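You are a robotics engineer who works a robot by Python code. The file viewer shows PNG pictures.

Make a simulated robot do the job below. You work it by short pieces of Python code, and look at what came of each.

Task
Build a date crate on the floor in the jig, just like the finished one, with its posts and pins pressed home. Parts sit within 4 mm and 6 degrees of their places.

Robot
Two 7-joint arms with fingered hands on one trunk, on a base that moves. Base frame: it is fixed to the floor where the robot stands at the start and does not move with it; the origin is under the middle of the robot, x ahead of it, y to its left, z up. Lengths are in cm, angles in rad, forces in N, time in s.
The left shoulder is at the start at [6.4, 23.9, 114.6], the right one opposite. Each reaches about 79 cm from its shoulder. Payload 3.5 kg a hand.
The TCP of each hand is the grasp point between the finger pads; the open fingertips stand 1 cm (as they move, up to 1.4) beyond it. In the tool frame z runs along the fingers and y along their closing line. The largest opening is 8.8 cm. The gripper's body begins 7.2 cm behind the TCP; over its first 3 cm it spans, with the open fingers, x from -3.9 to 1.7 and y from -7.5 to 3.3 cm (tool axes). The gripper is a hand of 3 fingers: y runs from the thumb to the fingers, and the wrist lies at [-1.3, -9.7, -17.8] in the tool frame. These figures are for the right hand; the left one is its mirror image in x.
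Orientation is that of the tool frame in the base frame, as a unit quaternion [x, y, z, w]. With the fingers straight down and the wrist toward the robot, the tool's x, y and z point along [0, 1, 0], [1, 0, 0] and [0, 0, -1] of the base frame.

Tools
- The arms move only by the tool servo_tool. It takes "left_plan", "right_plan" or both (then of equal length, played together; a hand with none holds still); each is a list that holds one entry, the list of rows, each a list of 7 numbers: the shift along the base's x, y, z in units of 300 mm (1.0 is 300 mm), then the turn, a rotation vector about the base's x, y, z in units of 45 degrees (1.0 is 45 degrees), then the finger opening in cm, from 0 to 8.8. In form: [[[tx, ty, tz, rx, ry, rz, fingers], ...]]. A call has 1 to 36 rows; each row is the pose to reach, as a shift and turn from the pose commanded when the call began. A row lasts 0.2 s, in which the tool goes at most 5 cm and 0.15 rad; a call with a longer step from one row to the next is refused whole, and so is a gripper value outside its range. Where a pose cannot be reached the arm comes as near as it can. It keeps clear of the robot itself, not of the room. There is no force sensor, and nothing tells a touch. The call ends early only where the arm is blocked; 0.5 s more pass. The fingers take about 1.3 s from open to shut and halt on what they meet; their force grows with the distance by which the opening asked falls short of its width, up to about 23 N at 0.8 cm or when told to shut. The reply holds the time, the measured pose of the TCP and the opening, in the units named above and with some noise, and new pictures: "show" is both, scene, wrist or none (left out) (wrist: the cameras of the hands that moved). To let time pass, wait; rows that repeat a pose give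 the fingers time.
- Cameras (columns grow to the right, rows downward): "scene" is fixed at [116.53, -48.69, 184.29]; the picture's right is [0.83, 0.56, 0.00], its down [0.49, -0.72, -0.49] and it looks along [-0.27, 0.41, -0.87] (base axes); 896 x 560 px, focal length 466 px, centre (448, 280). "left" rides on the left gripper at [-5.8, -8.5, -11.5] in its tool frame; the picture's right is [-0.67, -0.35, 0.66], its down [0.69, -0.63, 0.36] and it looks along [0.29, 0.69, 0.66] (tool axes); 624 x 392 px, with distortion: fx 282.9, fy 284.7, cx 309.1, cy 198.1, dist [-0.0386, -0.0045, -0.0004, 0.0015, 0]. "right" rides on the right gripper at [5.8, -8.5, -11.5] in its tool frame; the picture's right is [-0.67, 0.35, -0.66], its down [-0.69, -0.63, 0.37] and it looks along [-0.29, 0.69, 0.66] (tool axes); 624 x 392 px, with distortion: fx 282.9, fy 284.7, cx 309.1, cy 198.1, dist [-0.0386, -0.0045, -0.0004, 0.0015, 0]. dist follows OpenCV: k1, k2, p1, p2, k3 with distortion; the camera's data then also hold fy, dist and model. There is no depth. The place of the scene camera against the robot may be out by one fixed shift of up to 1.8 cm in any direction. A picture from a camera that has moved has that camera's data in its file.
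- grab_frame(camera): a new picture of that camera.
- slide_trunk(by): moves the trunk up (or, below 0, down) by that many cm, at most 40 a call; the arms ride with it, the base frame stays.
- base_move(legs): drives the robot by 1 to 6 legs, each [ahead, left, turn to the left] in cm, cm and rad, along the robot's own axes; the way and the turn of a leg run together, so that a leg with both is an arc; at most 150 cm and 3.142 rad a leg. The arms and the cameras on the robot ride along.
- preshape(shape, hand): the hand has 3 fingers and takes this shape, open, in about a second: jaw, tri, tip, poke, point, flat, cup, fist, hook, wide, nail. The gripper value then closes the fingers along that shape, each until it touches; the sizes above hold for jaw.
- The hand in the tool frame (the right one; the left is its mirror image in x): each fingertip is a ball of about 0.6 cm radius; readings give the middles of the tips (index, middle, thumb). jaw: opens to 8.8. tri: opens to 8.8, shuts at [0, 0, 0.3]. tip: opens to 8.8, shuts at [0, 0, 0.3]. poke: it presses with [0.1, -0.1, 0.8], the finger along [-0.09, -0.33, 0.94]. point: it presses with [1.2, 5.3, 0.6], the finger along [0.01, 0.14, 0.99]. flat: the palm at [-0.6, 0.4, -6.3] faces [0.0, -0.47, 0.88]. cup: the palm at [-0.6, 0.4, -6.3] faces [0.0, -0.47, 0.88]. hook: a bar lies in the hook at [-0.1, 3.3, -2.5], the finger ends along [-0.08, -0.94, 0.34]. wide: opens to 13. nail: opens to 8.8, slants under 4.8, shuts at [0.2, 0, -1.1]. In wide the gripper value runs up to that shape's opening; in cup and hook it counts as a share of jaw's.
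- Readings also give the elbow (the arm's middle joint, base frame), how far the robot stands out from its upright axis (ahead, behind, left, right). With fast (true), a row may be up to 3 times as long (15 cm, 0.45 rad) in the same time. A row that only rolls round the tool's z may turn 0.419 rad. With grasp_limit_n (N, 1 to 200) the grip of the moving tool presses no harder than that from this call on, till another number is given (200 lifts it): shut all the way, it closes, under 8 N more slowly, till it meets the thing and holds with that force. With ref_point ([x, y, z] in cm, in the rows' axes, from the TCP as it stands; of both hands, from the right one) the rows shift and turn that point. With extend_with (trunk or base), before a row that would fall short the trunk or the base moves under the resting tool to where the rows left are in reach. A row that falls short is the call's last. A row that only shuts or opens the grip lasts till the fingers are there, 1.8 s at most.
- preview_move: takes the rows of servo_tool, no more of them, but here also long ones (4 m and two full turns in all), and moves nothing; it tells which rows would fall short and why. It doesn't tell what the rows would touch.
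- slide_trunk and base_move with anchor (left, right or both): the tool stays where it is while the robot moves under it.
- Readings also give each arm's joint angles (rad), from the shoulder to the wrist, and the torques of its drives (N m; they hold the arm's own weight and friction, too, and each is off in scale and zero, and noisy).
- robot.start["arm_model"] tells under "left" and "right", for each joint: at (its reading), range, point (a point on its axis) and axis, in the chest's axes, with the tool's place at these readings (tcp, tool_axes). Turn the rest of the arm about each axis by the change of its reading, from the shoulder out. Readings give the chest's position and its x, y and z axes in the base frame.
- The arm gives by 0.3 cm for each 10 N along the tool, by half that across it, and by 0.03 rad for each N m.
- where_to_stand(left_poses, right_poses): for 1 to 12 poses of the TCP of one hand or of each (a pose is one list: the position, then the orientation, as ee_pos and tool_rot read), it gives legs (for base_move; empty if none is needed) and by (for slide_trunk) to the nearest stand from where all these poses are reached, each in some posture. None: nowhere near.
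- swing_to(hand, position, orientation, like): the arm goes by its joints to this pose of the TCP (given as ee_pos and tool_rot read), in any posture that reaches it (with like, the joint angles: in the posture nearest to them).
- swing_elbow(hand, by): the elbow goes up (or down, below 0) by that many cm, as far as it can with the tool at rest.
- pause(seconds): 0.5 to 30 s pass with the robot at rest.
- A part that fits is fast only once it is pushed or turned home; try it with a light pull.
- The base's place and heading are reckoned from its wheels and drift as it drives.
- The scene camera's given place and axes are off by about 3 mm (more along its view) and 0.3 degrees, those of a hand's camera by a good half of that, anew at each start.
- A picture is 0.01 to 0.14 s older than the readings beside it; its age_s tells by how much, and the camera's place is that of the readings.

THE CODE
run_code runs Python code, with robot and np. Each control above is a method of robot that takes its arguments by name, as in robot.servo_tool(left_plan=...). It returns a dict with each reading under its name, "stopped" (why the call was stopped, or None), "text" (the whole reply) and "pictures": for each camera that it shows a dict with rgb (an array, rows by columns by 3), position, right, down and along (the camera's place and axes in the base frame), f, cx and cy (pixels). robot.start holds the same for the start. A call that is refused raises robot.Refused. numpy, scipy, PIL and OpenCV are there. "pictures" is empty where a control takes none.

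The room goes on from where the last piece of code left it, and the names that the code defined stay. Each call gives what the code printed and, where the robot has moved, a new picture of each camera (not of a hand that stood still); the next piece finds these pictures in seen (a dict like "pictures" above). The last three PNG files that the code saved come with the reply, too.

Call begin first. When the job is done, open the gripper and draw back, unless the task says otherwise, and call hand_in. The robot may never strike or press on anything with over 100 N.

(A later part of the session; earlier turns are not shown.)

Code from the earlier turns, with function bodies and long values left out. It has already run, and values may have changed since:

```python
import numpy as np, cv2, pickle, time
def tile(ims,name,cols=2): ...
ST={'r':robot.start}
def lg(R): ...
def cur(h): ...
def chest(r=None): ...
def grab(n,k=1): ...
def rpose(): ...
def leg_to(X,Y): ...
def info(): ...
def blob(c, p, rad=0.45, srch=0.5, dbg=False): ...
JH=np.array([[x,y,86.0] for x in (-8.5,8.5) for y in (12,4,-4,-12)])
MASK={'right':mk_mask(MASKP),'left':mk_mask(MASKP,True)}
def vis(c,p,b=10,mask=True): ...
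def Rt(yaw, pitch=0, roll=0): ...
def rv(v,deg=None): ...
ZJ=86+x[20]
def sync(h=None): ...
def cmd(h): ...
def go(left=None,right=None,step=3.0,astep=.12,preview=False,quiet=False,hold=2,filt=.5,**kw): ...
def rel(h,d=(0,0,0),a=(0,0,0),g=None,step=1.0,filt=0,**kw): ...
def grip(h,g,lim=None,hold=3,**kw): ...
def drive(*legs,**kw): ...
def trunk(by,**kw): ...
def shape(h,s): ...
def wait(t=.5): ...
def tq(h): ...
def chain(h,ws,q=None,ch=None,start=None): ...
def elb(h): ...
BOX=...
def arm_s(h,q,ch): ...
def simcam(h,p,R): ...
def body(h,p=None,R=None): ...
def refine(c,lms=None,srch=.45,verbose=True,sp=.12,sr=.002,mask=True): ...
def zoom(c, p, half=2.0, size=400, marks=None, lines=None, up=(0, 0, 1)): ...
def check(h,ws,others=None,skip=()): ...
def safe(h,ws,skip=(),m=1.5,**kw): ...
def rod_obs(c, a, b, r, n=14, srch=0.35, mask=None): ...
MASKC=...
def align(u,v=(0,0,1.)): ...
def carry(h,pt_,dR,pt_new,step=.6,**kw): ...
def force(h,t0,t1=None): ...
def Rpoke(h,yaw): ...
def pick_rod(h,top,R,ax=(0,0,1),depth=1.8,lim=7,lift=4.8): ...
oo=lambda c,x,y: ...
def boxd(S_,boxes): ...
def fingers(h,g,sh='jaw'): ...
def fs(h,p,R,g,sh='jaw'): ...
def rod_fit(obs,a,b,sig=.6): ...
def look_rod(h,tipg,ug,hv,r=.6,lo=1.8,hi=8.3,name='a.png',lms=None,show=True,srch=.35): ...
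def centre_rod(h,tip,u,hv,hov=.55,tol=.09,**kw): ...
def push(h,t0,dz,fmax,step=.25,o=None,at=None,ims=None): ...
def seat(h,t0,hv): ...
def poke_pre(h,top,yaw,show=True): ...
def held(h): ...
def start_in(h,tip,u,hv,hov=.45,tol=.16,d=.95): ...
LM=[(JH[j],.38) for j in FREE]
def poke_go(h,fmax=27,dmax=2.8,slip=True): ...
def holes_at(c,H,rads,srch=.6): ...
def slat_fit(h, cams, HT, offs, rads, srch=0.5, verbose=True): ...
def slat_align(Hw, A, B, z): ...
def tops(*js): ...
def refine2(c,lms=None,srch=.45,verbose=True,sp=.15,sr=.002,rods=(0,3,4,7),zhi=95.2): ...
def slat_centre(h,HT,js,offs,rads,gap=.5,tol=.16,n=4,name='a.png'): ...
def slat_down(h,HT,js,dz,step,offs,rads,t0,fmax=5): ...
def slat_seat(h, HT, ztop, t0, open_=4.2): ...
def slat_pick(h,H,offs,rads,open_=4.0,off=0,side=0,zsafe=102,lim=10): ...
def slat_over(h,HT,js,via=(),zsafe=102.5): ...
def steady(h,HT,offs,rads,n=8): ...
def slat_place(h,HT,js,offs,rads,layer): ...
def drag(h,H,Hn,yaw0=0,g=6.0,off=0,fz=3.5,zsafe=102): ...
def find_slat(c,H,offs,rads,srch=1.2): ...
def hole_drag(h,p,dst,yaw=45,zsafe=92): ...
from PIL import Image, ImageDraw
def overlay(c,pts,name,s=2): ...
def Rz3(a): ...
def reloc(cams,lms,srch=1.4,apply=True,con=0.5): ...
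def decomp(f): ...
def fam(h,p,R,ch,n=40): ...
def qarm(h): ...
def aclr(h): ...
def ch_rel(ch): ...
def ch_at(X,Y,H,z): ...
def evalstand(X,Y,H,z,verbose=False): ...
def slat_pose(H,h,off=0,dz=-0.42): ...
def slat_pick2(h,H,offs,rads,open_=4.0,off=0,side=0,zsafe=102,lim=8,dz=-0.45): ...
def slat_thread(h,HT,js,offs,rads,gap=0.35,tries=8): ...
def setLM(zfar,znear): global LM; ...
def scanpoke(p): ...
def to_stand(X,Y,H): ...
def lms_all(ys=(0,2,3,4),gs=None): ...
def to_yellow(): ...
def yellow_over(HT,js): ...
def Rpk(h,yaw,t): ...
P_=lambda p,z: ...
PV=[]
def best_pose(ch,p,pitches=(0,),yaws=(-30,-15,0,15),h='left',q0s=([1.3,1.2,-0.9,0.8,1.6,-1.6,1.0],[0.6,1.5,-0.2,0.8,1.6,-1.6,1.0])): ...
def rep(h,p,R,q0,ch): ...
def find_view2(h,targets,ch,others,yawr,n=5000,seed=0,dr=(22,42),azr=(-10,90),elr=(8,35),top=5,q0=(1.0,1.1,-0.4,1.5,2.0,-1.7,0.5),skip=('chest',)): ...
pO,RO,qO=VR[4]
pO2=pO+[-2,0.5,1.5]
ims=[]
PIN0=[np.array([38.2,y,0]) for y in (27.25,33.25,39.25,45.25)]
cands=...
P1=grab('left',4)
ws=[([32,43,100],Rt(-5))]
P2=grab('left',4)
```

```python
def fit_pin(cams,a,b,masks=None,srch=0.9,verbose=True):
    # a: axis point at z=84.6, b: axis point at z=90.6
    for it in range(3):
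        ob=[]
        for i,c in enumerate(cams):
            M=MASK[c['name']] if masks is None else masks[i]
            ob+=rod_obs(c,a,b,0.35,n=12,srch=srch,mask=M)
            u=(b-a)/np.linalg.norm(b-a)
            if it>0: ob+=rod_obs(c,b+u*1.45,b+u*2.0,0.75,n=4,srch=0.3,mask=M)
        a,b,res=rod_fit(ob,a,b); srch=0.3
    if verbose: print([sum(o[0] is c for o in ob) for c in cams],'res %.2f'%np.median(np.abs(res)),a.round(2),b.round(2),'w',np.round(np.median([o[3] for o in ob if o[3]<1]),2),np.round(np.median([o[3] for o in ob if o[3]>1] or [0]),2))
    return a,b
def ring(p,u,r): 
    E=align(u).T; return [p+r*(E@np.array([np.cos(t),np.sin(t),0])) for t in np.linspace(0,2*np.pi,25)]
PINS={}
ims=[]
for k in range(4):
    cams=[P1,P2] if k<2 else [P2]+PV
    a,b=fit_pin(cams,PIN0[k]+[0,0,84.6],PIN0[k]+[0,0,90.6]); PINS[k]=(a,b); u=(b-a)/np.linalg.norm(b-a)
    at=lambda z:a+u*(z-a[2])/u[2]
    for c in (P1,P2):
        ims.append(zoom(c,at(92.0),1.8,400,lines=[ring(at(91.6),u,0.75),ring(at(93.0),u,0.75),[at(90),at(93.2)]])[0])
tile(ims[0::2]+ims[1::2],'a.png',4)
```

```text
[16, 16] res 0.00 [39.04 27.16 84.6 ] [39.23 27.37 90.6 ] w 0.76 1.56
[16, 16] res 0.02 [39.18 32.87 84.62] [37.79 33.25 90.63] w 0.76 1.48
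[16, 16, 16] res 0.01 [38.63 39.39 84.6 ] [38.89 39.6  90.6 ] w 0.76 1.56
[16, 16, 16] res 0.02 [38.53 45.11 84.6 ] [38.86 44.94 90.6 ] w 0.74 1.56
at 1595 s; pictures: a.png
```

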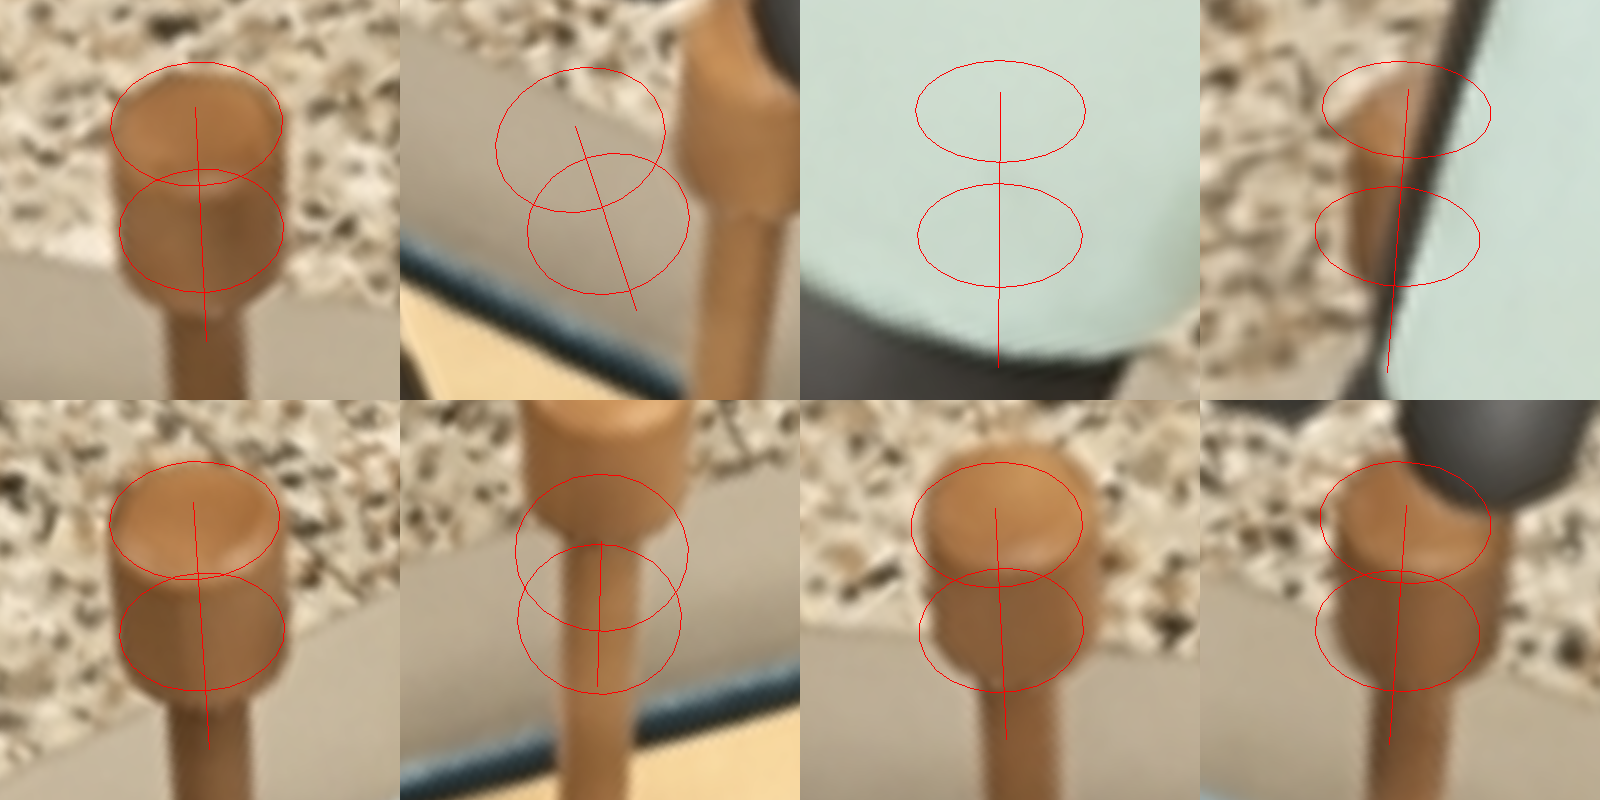

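```python
PINS[1]=fit_pin([P1,P2],np.array([39.0,33.2,84.6]),np.array([39.2,33.0,90.6]),srch=0.5)
ZHU,ZHT=91.35,92.95
def pin_at(k,z):
    a,b=PINS[k]; u=(b-a)/np.linalg.norm(b-a); return a+u*(z-a[2])/u[2]
def pin_pose(k,yaw=0):
    R=Rt(yaw); return pin_at(k,ZHU-1.05)-R@np.array([0,0.08,0.32]),R
p,R=pin_pose(0,0); print(p)
ws=[([33,30,100],R),(p+[0,0,6.5],R),(p+[0,0,4.2],R)]
chain('left',ws+[(p,R)]); print(go(left=ws+[(p,R),(p+[0,0,8],R)],preview=True,quiet=True))
```

```text
[16, 16] res 0.01 [39.05 32.93 84.59] [39.21 32.73 90.59] w 0.78 1.57
[39.144 27.36  90.62 ]
[ 33.  30. 100.] e 0.00 m 0.49 [ 1.11  1.9  -1.26  1.09  1.88 -1.1   1.09] elb [ -1.  46. 120.] wr [ 23.  31. 118.]
[39.1 27.4 97.1] e 0.48 m 0.23 [ 1.25  1.44 -1.14  0.27  1.86 -1.15  0.65] elb [  1.  34. 113.] wr [ 29.  29. 115.]
[39.1 27.4 94.8] e 0.38 m 0.20 [ 1.2   1.41 -1.12  0.24  1.87 -1.1   0.63] elb [  1.  33. 112.] wr [ 29.  29. 113.]
[39.1 27.4 90.6] e 0.49 m 0.23 [ 1.09  1.38 -1.09  0.27  1.87 -1.02  0.64] elb [  1.  34. 110.] wr [ 29.  29. 108.]
every row is in reach
left fingertips at the last pose, as now bent (base frame): [[53.9, -23.1, 98.2], [53.6, -24.6, 98.3], [57.9, -24.8, 98.4]]
at 1595 s; pictures: scene
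```

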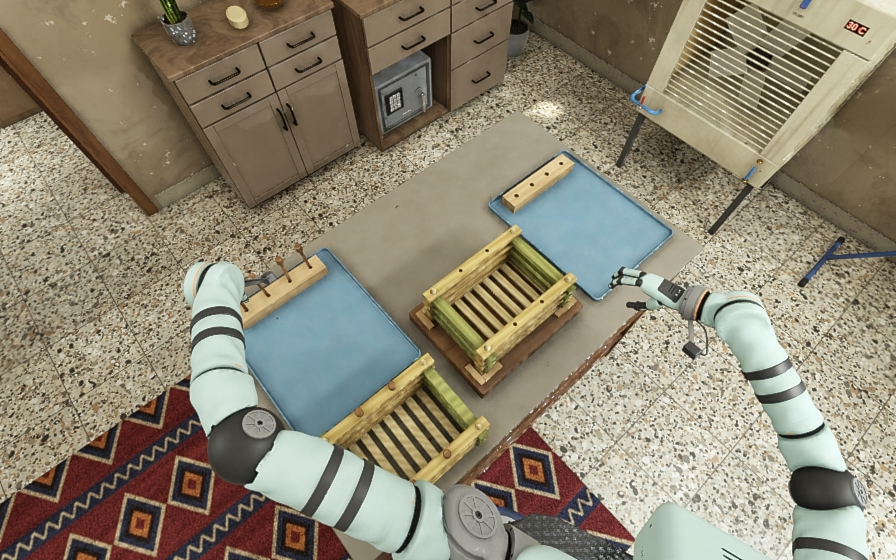

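```python
go(left=[([31,28,104],Rt(-5)),([12,8,109],Rt(-45)),([5,8,112],Rt(-52))],right=[(pO2+[-2,0,4],RO)],quiet=True)
trunk(-2.5)
drive(leg_to(-51.9,34.8))
cl=grab('left',3); cr=grab('right',3)
x=reloc([cl,cr],list(LM),srch=1.2); print(rpose()); info()
for k in (0,3):
    R=Rt(-5,-3); rep('left',pin_at(k,ZHU-0.75),R,[1.1,1.6,-1.1,0.7,1.9,-1.1,0.8],chest()); rep('left',pin_at(k,97),R,[1.1,1.6,-1.1,0.7,1.9,-1.1,0.8],chest())
```

```text
robot at X -52.0 Y 34.9 heading -66.2
left [ 8.5  4.  95.2] [ 0.3 -0. ]
left [ 8.5 -4.  95.2] [-0.1 -0.2]
right [-8.5  4.  95.2] [-0.1 -0.3]
right [-8.5 -4.  95.2] [ 0.4 -0.4]
fit [0.    0.181] 0.3533339306549908 n 4
(np.float64(-51.77467404376644), np.float64(35.045645397262795), np.float64(-66.60021389553027))
robot at X -51.8 Y 35.0 heading -66.6
chest [-51.065  31.526 108.83 ] trunk [-16.4, 29.0] out [61.5, 26.0, 58.3, 35.8]
left [  6.101   5.675 109.5  ] y [ 0.615 -0.788 -0.008] z [-0.005  0.006 -1.   ] elbow [  1.739  41.471 117.38 ] q [1.236, 1.82, -0.59, 1.854, 2.026, -1.663, 1.239] grip 2.97 tri
right [-20.452 -15.386 103.87 ] y [0.859 0.103 0.502] z [ 0.492  0.111 -0.864] elbow [-61.778 -11.936 102.06 ] q [1.45, 0.489, -0.639, 1.372, 1.862, -1.101, -0.056] grip 4.06 jaw
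left [39.2 27.4 90.6] e 0.00 m 0.78 [ 0.82  1.73 -1.05  0.82  1.92 -0.85  0.78] elb [  2.  40. 113.] clr 14.0
left [39.4 27.6 97. ] e 0.00 m 0.73 [ 0.96  1.78 -1.03  0.77  1.95 -1.03  0.74] elb [  2.  40. 115.] clr 15.9
left [38.9 44.9 90.6] e 0.04 m 0.06 [-0.39  1.82 -0.35  0.67  2.8  -0.68  0.04] elb [  0.  46. 114.] clr 14.6
left [39.2 44.8 97. ] e 2.95 m 0.03 [ 1.27  1.95 -1.99  0.62  2.83 -0.83  0.01] elb [  0.  44. 117.] clr 18.2
at 1602 s; pictures: scene, right, left
```

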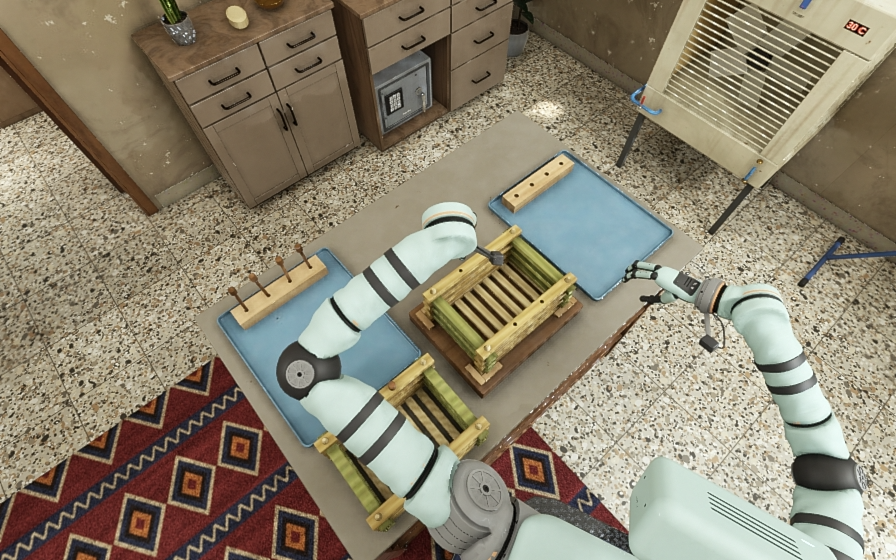

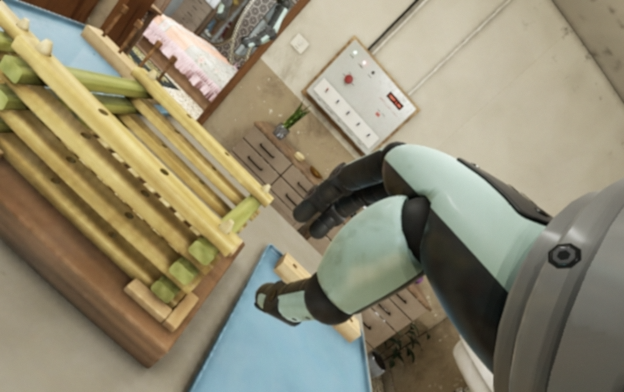

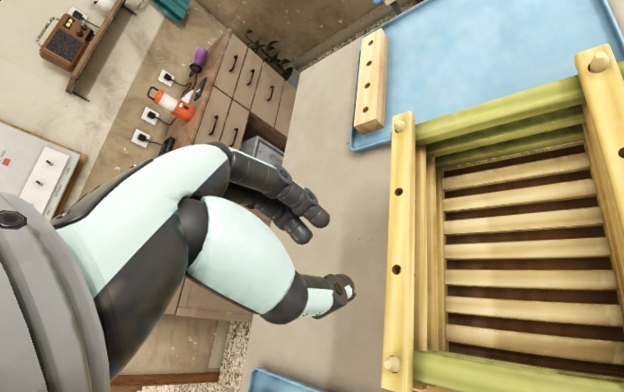

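```python
go(right=[(pO2,RO)],quiet=True)
ws=[([14,8,106],Rt(-45)),([31,24,103],Rt(-5)),([33,39,100],Rt(0))]
safe('left',ws,skip=('chest',),step=2.5,quiet=True); wait(); P2=grab('left',3); print(qarm('left'))
safe('left',[([32,30,100],Rt(0))],skip=('chest',),step=2,quiet=True); wait(); P1=grab('left',3); print(qarm('left'))
for k in (0,1): PINS[k]=fit_pin([P1,P2],*PINS[k],srch=0.6)
p,R=pin_pose(0,0); print(p)
go(left=[(p+[0,0,8],R),(p+[0,0,5],R)],step=1.5); wait(); P3=grab('left',3); print(qarm('left'))
a,b=fit_pin([P1,P2,P3],*PINS[0],srch=0.4)
u=(b-a)/np.linalg.norm(b-a); at=lambda z:pin_at(0,z)
tile([zoom(c,at(91.0),3,400,lines=[ring(at(ZHU),u,0.75),ring(at(ZHT),u,0.75),[at(86),at(93.2)]])[0] for c in (P1,P2,P3)],'a.png',3)
```

```text
[ 0.895  2.218 -1.347  1.236  2.199 -0.836  0.777]
[ 0.867  2.094 -1.061  1.285  1.943 -1.072  1.147]
[16, 16] res 0.00 [39.16 26.83 84.61] [39.36 27.05 90.61] w 0.76 1.58
[16, 16] res 0.01 [39.11 32.58 84.58] [39.32 32.38 90.58] w 0.76 1.54
[39.271 27.037 90.62 ]
left at [39.04 27.14 95.75] err [-0.23  0.1   0.13] deg 0.17 grip 2.97
[ 0.99   1.672 -0.901  0.7    1.787 -1.196  0.909]
[16, 16, 16] res 0.01 [39.2  26.83 84.61] [39.38 27.05 90.61] w 0.76 1.56
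at 1614 s; pictures: scene, right, left, a.png
```

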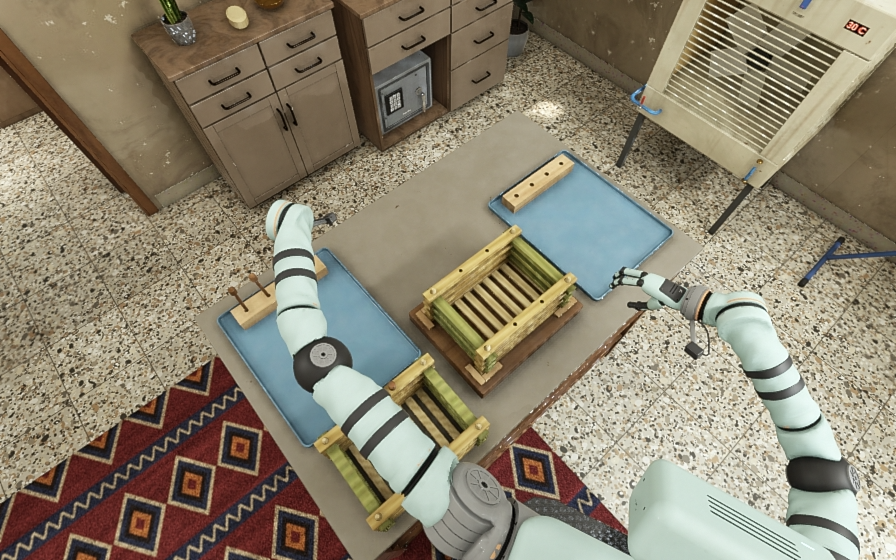

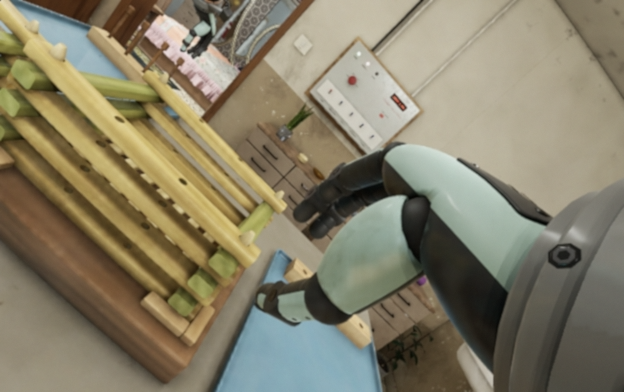

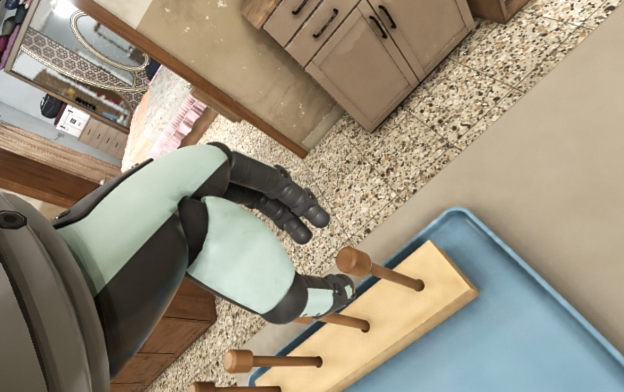

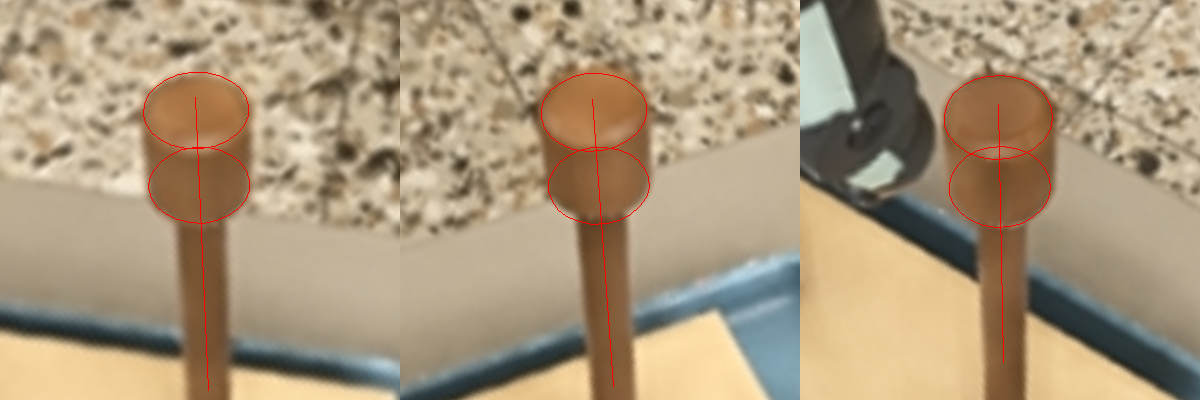

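```python
PINS[0]=(a,b); p,R=pin_pose(0,0); h='left'
def settle(h,p,R,tol=0.1,n=3):
    for k in range(n):
        wait(); e=cur(h)[0]-p
        if np.linalg.norm(e[:2])<tol and abs(e[2])<0.15: break
        rel(h,-e*0.8,quiet=True)
    print('  settled',(cur(h)[0]-p).round(2))
go(left=[(p,R)],step=0.8,filt=0); settle(h,p,R)
c0=grab(h,2); t0=tq(h)
grip(h,1.5,hold=2); c1=grab(h,2)
grip(h,0,lim=5,hold=8); c2=grab(h,2); print(force(h,t0))
tile([zoom(c,pin_at(0,90.5),3.5,450,lines=[[pin_at(0,86),pin_at(0,93.2)]])[0] for c in (c0,c1,c2)],'a.png',3)
```

```text
left at [39.4  26.93 90.47] err [ 0.1  -0.1  -0.15] deg 0.17 grip 2.97
  settled [ 0.02 -0.05  0.07]
left grip 1.62 [[-0.81, 1.29, 0.29], [0.68, 1.29, 0.25], [0.0, -1.38, 0.17]]
left grip 0.03 [[-0.69, 0.51, 0.41], [0.61, 0.33, 0.25], [0.02, -0.73, 0.22]]
[-0.6 -0.3  0.4]
at 1622 s; pictures: scene, left, a.png
```

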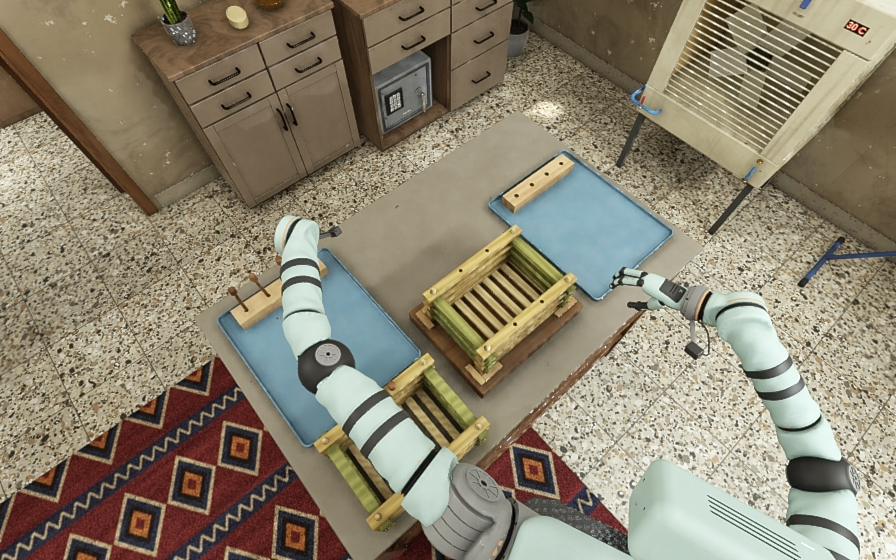

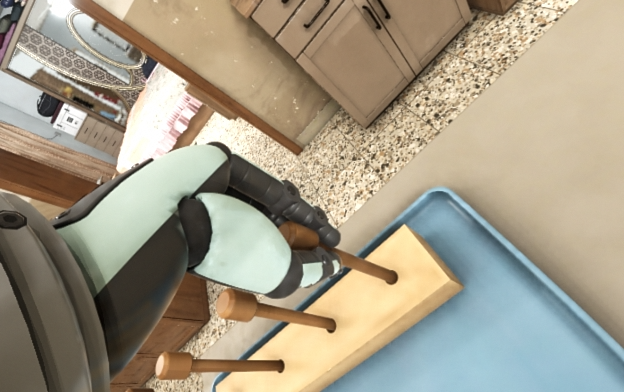

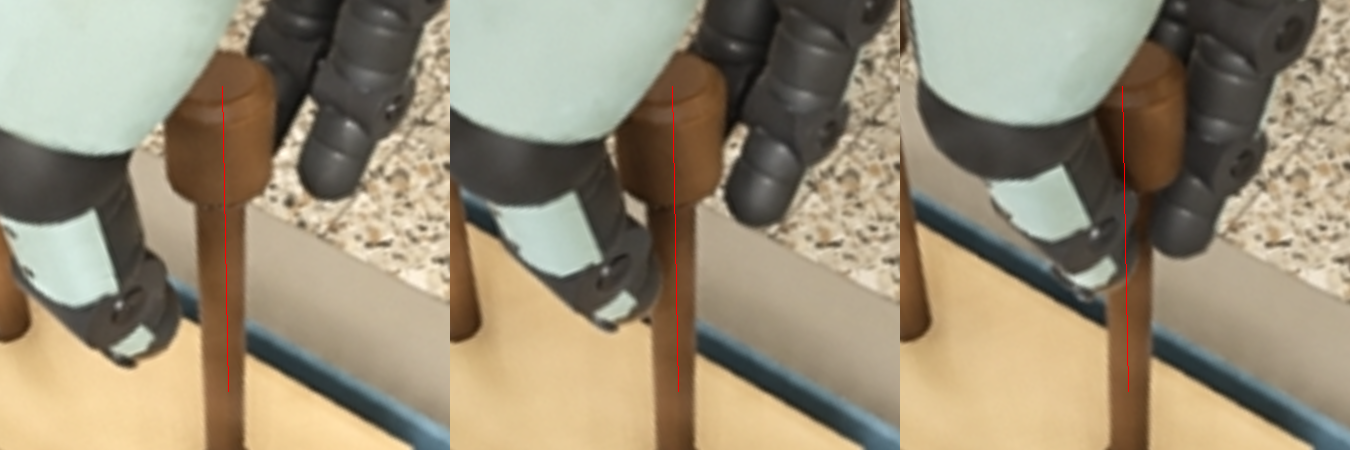

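```python
ims=[]
for dz in (1.0,1.2,1.3,1.0):
    rel(h,(0,0,dz),step=0.4,quiet=True); F=force(h,t0); c=grab(h,2); print(cur(h)[0],F,ST['r']['left_fingertips'])
    ims.append(zoom(c,pin_at(0,88.5)+[0,0,1],(3,6.5),520)[0])
    if abs(F[2])>4: break
tile(ims,'a.png',4)
```

```text
[39.369 27.121 91.75 ] [-1.1 -0.3  0.7] [[-0.71, 0.44, 0.36], [0.61, 0.33, 0.25], [0.02, -0.73, 0.22]]
[39.422 27.061 92.85 ] [ 0.1 -0.4 -1.1] [[-0.71, 0.44, 0.36], [0.61, 0.33, 0.25], [0.02, -0.73, 0.22]]
[39.343 27.198 94.14 ] [ 0.5 -0.6 -1.1] [[-0.71, 0.44, 0.36], [0.61, 0.33, 0.25], [0.02, -0.73, 0.22]]
[39.308 27.171 95.19 ] [-1.  -0.8  0. ] [[-0.71, 0.44, 0.36], [0.61, 0.33, 0.25], [0.02, -0.73, 0.22]]
at 1627 s; pictures: scene, left, a.png
```

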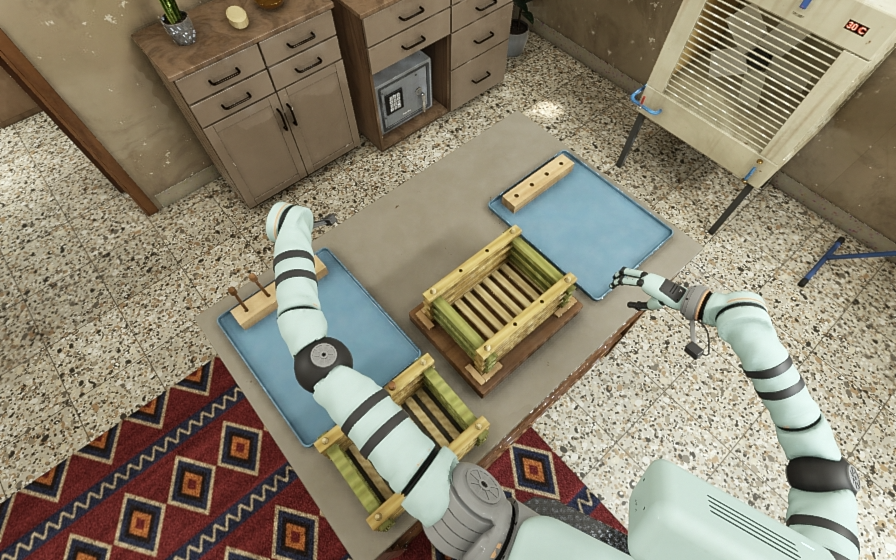

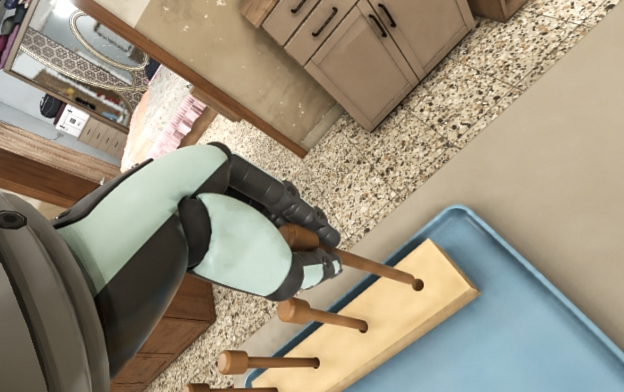

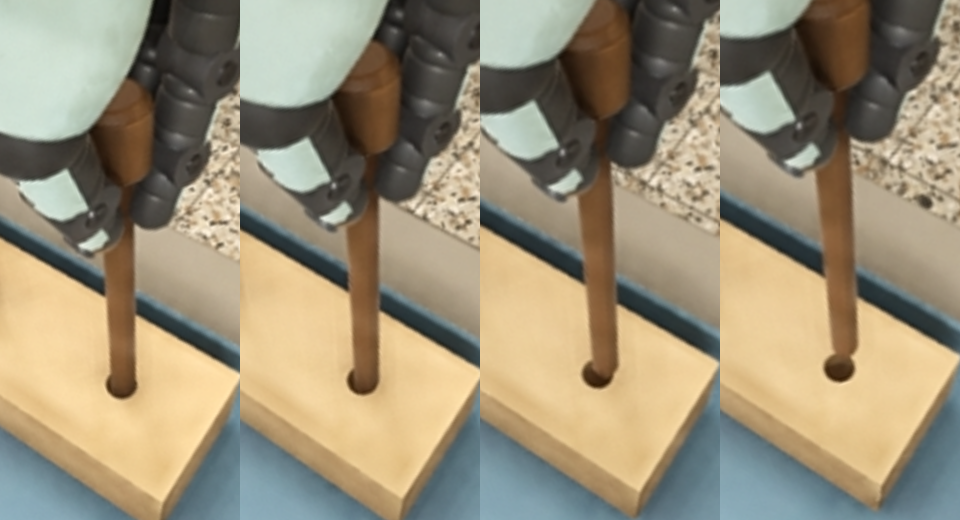

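```python
ZT=ZJ+9.6
def pin_carry(j,yaw=-75):
    pc,Rc=cmd('left')
    ws=[(pc+[0,0,2.5],Rc),([32,min(pc[1],36),103],Rc),([24,18,109],Rt(-25)),(np.r_[JH[j][:2],109],Rt(yaw)),(np.r_[JH[j][:2],107.2],Rt(yaw))]
    t=go(left=ws,preview=True,quiet=True); assert 'every row' in t,t
    go(left=ws,step=1.5,astep=0.06); wait(); print(qarm('left'),elb('left'),ST['r']['left_fingertips'])
pin_carry(6)
cl=grab('left',3); cr=grab('right',3); hv=np.r_[JH[6][:2],ZT]
tile([zoom(c,hv+[0,0,6],(4,8),640,marks=[hv,hv+[0,0,2]])[0] for c in (cr,cl)],'a.png',2)
decomp(refine)
```

```text
left at [  8.71  -4.2  107.15] err [ 0.21 -0.17 -0.05] deg 0.30 grip 0.03
[ 1.351  1.435 -0.618  1.426  1.972 -1.641  0.677] [  3.5  31.1 112.2] [[-0.8, 0.56, 0.4], [0.77, 0.31, 0.3], [0.02, -0.73, 0.22]]
### refine (c, lms=None, srch=0.45, verbose=True, sp=0.12, sr=0.002, mask=True)
ob=[]; IF_NOT_NONE lms ->36; goto 38; FOR lms:; p=item#0; r_=#1; o=c['position']; IF_TRUE vis(c,p,mask=mask) ->94; IF_TRUE (((o[2]-p[2])/np.linalg.norm((o-p)))>0.3) ->196; b=blob(c,p,r_,srch); IF_TRUE b ->240; IF_TRUE (b['con']>0.5) ->262; IF_FALSE ((1.6*r_)<b['d']) ->312; IF_TRUE (b['d']<(2.4*r_)) ->310; goto 318; ob.append((p,b['uv'])); ENDFOR; LM; IF_TRUE ob ->430; IF_FALSE verbose ->426; print(c['name'],'no landmarks'); RET c; FOR ob:; FOR it:; o=item; YIELD o[0]; ENDFOR; o=o; P_=np.array([]); FOR ob:; FOR it:; o=item; YIELD o[1]; ENDFOR; o=o; UV=np.array([]); mk=<fn>; s=None(<fn>,np.zeros(6),loss='soft_l1',x_scale=(1, 1, 1, 0.02, 0.02, 0.02)); d=mk(s.x); IF_FALSE verbose ->996; IF_FALSE ('tool' in c) ->822; goto 850; None('refined on',len(ob),'shift',(d['tool'][0]-c['tool'][0]),s.x[:3].round(2),('res %.2f'%np.abs((s.fun[:-6]*0.3)).max())); RET d; least_squares; o=(c); print; o=?
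at 1636 s; pictures: scene, left, a.png
```

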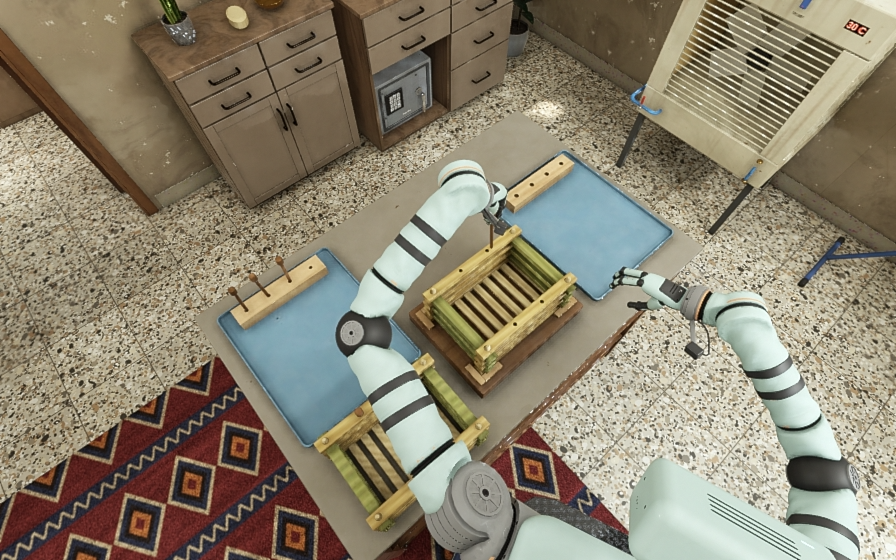

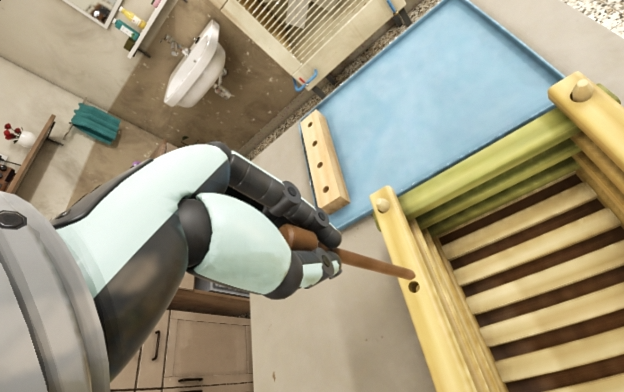

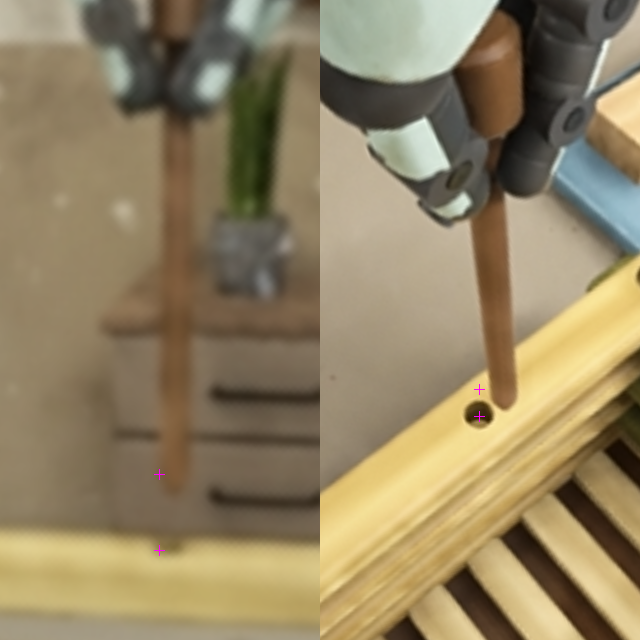

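```python
oth=np.concatenate([body('left',np.r_[JH[j][:2],z],Rt(-75)) for j in (5,6) for z in (97,107)])
TGf=[np.r_[JH[j][:2],z] for j in (5,6) for z in (89,95.2,103)]
VF=find_view2('right',TGf,chest(),oth,(-40,50),n=25000,dr=(24,38),azr=(5,40),elr=(25,40),top=4,q0=qarm('right'))
for p_,R_,q_ in VF: print(p_,R_[:,1],R_[:,2], simcam('right',p_,R_)['position'], check('right',[(p_,R_)],body('left'),('chest',)))
```

```text
view [ -6.1 -10.6 102.7] d 30 az 6 el 28 [ 1.63  0.14 -0.85  1.18  0.99 -0.84  0.95] elb [-52.  -8. 103.]
view [ -8.6 -10.9 102.7] d 33 az 9 el 26 [ 1.63  0.22 -0.85  1.21  1.28 -0.86  0.64] elb [-54. -10. 104.]
view [ -7.1 -10.3 106.7] d 33 az 6 el 37 [ 1.74  0.18 -0.85  1.17  1.15 -1.01  1.21] elb [-52.  -9. 107.]
view [ -8.2 -12.2 104.3] d 33 az 11 el 29 [ 1.62  0.22 -0.82  1.21  1.18 -0.84  0.91] elb [-54. -10. 104.]
[ -6.076 -10.59  102.748] [ 0.747 -0.422  0.513] [ 0.593  0.076 -0.801] [-17.538  -2.677 109.594] (np.float64(4.145127292799103), np.float64(18.614362896985575), np.float64(0.5122820779023621), np.float64(0.012009716241214163))
[ -8.556 -10.933 102.681] [ 0.833 -0.267  0.485] [ 0.527  0.113 -0.843] [-20.701  -4.432 109.829] (np.float64(4.081028890020747), np.float64(20.825558232959153), np.float64(0.6054982668879106), np.float64(0.006289398170993216))
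[ -7.073 -10.291 106.687] [ 0.72  -0.583  0.376] [ 0.565  0.178 -0.805] [-17.37   -2.862 115.612] (np.float64(6.735220255529969), np.float64(21.666796299866185), np.float64(0.5630930828395635), np.float64(0.006000269381748121))
[ -8.221 -12.188 104.343] [ 0.748 -0.468  0.471] [ 0.603  0.183 -0.776] [-19.929  -5.366 111.91 ] (np.float64(5.47604539083532), np.float64(21.15414951830649), np.float64(0.5996333756584855), np.float64(0.00386537004407852))
at 1636 s; pictures: none, as the robot has not moved
```

```python
pF,RF,_=VF[3]
pc,Rc=cmd('right')
safe('right',[((pc+pF)/2+[0,0,2.5],rv(lg(RF@Rc.T)*0.5)@Rc),(pF,RF)],skip=('chest',),step=2,quiet=True); wait()
def cam_on_hole(c,hv,srch=0.5):
    # shift the camera so that the target hole is seen exactly at hv
    b=blob(c,hv,0.43,srch) if vis(c,hv,mask=False) else None
    if b is None or b['con']<0.35: return c,None
    d=dict(c); e=hv-b['p']; v=hv-c['position']; v/=np.linalg.norm(v); e=e-v*(e@v)
    d['position']=c['position']+e
    return d,e
def look_pin(hv,tipg,ug,show=True,srch=0.4,name='a.png',lo=1.0,hi=7.5,fix=None):
    cs=[grab('right',2),grab('left',2)]; es=[]
    for i in range(2):
        if fix is None: cs[i],e=cam_on_hole(cs[i],hv)
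        else:
            e=fix[i]; cs[i]=dict(cs[i]); cs[i]['position']=cs[i]['position']+e
        es.append(e)
    for it in range(2):
        a=tipg+ug*lo; b=tipg+ug*hi
        ob=rod_obs(cs[0],a,b,0.37,mask=MASK['right'],srch=srch)+rod_obs(cs[1],a,b,0.37,mask=MASKC['left'],srch=srch)
        ob=[o for o in ob if abs(o[3]-0.76)<0.17]
        A,B,res=rod_fit(ob,a,b); ug=(B-A)/np.linalg.norm(B-A); tipg=A+ug*(tipg[2]-A[2])/ug[2]; srch=0.2
    print('  ',[sum(o[0] is c for o in ob) for c in cs],'res %.2f'%np.median(np.abs(res)),'off',(tipg-hv).round(2),'tilt',np.degrees(ug[:2]).round(1),'cam',[None if e is None else e.round(2).tolist() for e in es])
    if show: tile([zoom(c,hv+[0,0,1.5],(2,3),480,marks=[hv,tipg],lines=[[tipg+ug*1.5,tipg+ug*5]])[0] for c in cs],name,2)
    return tipg,ug,es
pt,Rr=cur('left'); top=pt+Rr@np.array([0,-0.1,0.3]); tipg=hv+[-0.35,-0.5,1.5]; ug=(top-tipg)/np.linalg.norm(top-tipg)
tip,u,es=look_pin(hv,tipg,ug,srch=0.6)
```

```text
[14, 14] res 0.00 off [-0.88 -0.26  1.5 ] tilt [ 6.2 -0. ] cam [[-0.02, 0.04, -0.02], [-0.08, 0.04, -0.04]]
at 1639 s; pictures: scene, right, a.png
```

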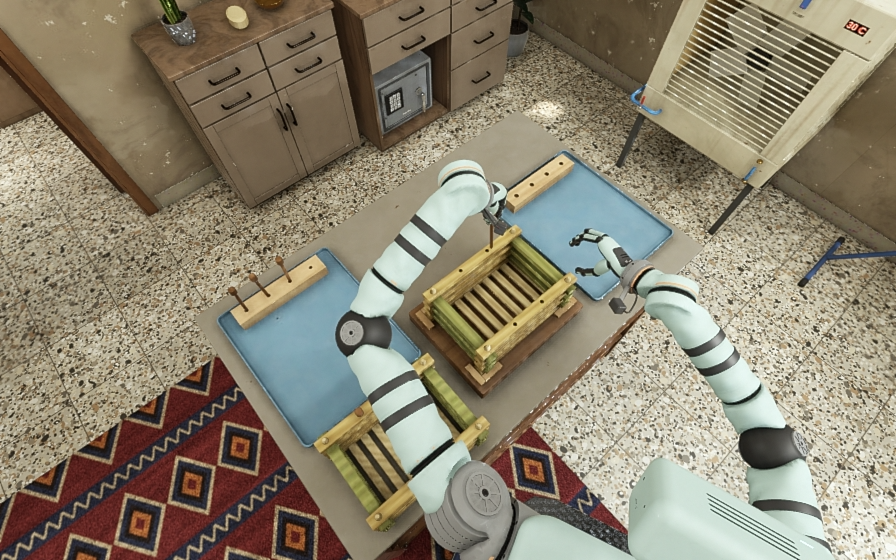

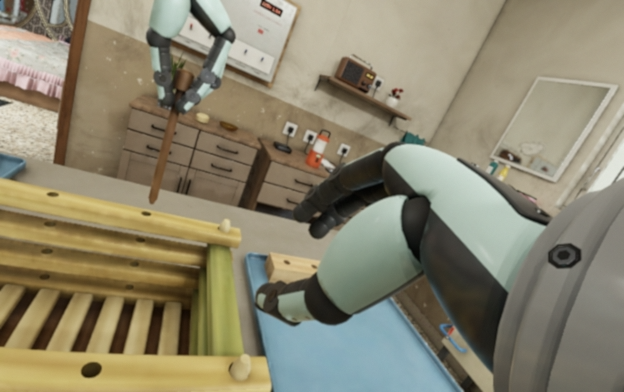

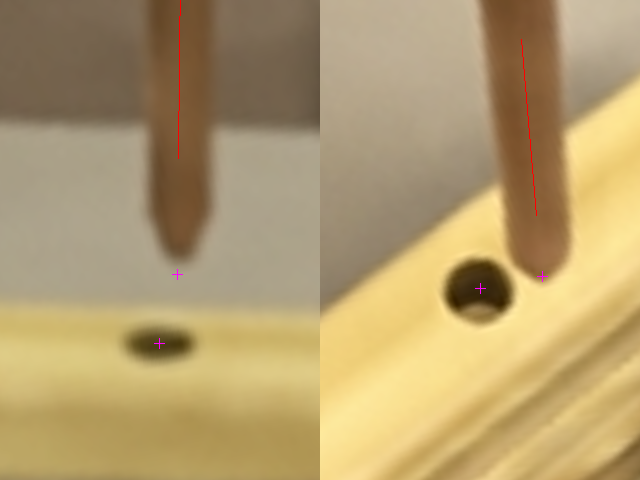

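```python
UP=np.array([0,0,1.])
tip=tip+u*0.25
carry('left',tip,align(u),hv+[0,0,0.9],quiet=True); wait()
tip,u,es=look_pin(hv,hv+[0,0,0.9],UP)
carry('left',tip,align(u),hv+[0,0,0.5],quiet=True); wait()
tip,u,es=look_pin(hv,hv+[0,0,0.5],UP); print(ST['r']['left_fingertips'])
```

```text
[14, 13] res 0.00 off [-0.18  0.09  0.9 ] tilt [0.2 0.2] cam [[-0.02, 0.05, -0.02], [-0.22, 0.02, -0.1]]
   [14, 13] res 0.00 off [ 0.01 -0.04  0.5 ] tilt [0.1 0.2] cam [[-0.03, 0.06, -0.04], [-0.2, 0.18, -0.14]]
[[-0.8, 0.56, 0.4], [0.77, 0.31, 0.3], [0.02, -0.73, 0.22]]
at 1642 s; pictures: scene, left, a.png
```

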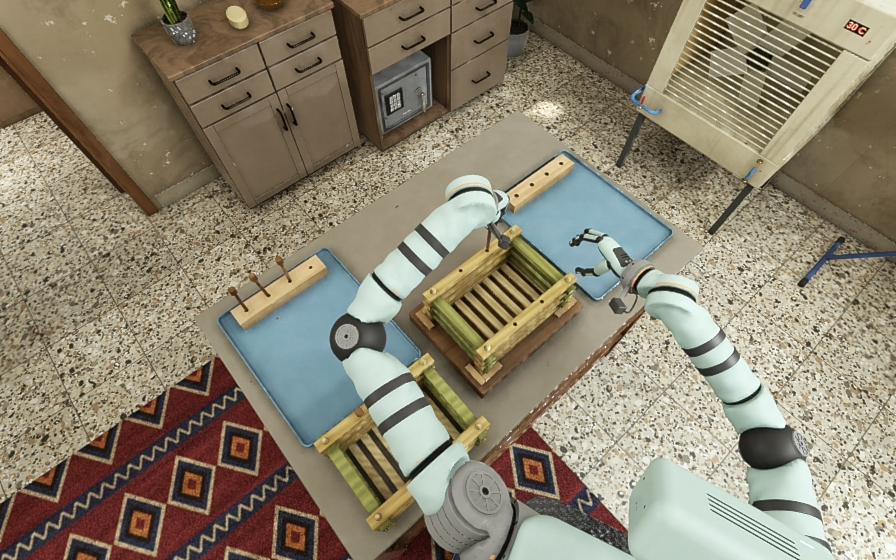

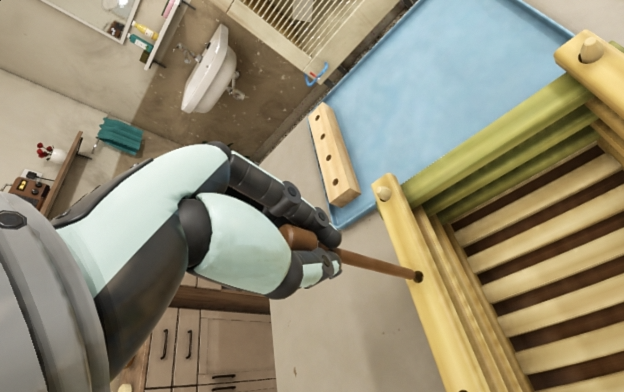

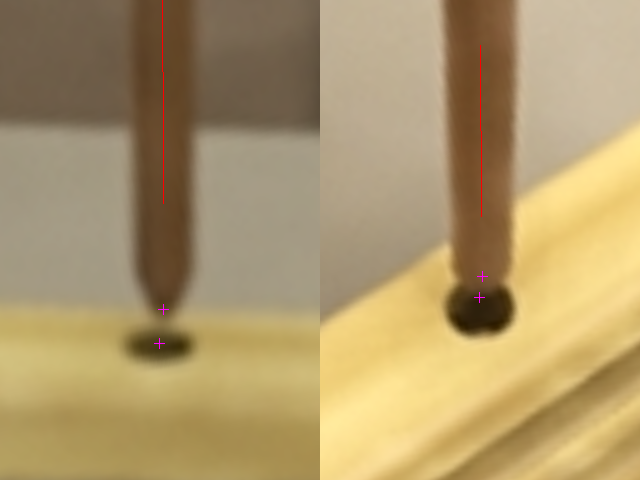

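```python
def feed(h,zend,t0,hv,step=0.6,fmax=3.2,snap=(103.5,101.5,99.5)):
    ims=[]; snap=list(snap); ok=True
    while cmd(h)[0][2]>zend+0.05:
        d=min(step,cmd(h)[0][2]-zend)
        rel(h,(0,0,-d),step=0.3,quiet=True,hold=1); F=force(h,t0); p=cur(h)[0]
        print('  %.1f'%p[2],F,end='')
        if snap and p[2]<snap[0]:
            snap.pop(0); ims.append(zoom(grab('right'),hv+[0,0,-1.5],(2.5,9),640)[0])
        if F[2]<-fmax or np.hypot(*F[:2])>4.5: ok=False; print(' STOP'); break
    print()
    ims.append(zoom(grab('right',2),hv+[0,0,-1.5],(2.5,9),640)[0]); ims.append(zoom(grab('left',2),cur(h)[0],(3,4),640)[0])
    tile(ims,'a.png',len(ims))
    return ok
t0=tq('left'); print(cur('left')[0])
ok=feed('left',97.0,t0,hv)
```

```text
[  8.586  -3.905 105.89 ]
  105.4 [-0.1  0.5  0.1]  104.7 [ 0.2 -0.3 -0.1]  104.2 [-0.3  1.1  0.1]  103.5 [0.  1.  0.5]  102.8 [-0.2  1.4  0.6]  102.3 [0.1 0.5 1.2]  101.6 [-0.3  1.7  1.3]  101.1 [0.2 1.  0.2]  100.5 [-0.3  2.2  1.3]  99.8 [-0.1  1.7  0.8]  99.2 [-0.3  2.4  1.3]  98.7 [-0.1  1.4  1.1]  97.9 [-0.3  2.1  1.3]  97.5 [-0.1  2.3  1.1]  97.0 [0.1 1.9 1. ]
at 1654 s; pictures: scene, left
```

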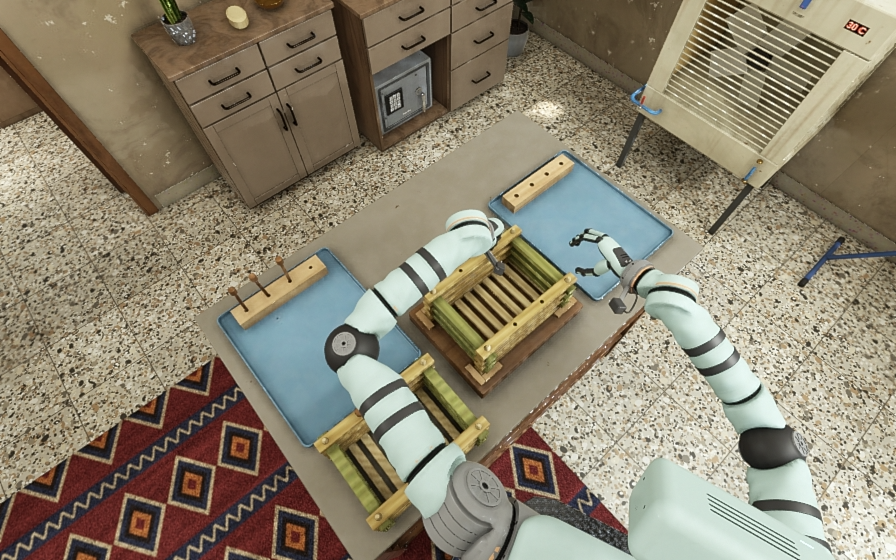

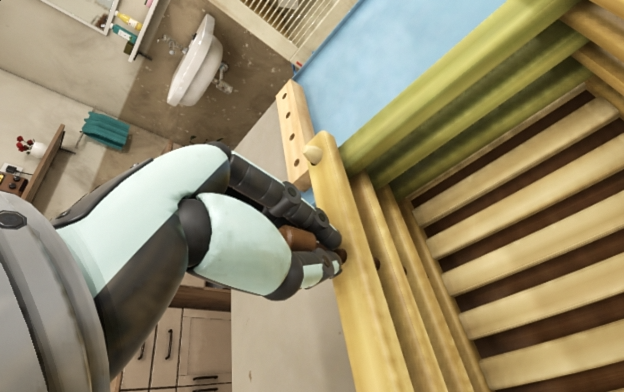

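```python
def hcat(ims,name):
    W=sum(i.size[0] for i in ims); H=max(i.size[1] for i in ims); o=Image.new('RGB',(W,H)); x=0
    for i in ims: o.paste(i,(x,0)); x+=i.size[0]
    o.save(name); return o
def tile(ims,name,cols=2,_t=tile):
    return hcat(ims,name) if cols>=len(ims) else _t(ims,name,cols)
def side(hv): return zoom(grab('right',2),hv+[0,0,-2.5],(3,8.5),640,marks=[hv,hv-[0,0,3.2],hv-[0,0,6.4],hv-[0,0,9.6]])[0]
ims=[side(hv)]
grip('left',3.0,hold=3); wait(); ims.append(side(hv))
sync('left'); rel('left',(0,0,5),step=1,filt=0.5,quiet=True); wait(); ims.append(side(hv))
ims.append(zoom(grab('left',2),hv+[0,0,1],(3,4),640)[0])
hcat(ims,'a.png')
```

```text
left grip 3.13 [[-0.69, 2.16, 0.29], [0.65, 2.11, 0.3], [0.0, -2.22, 0.24]]
at 1659 s; pictures: scene, left, a.png
```

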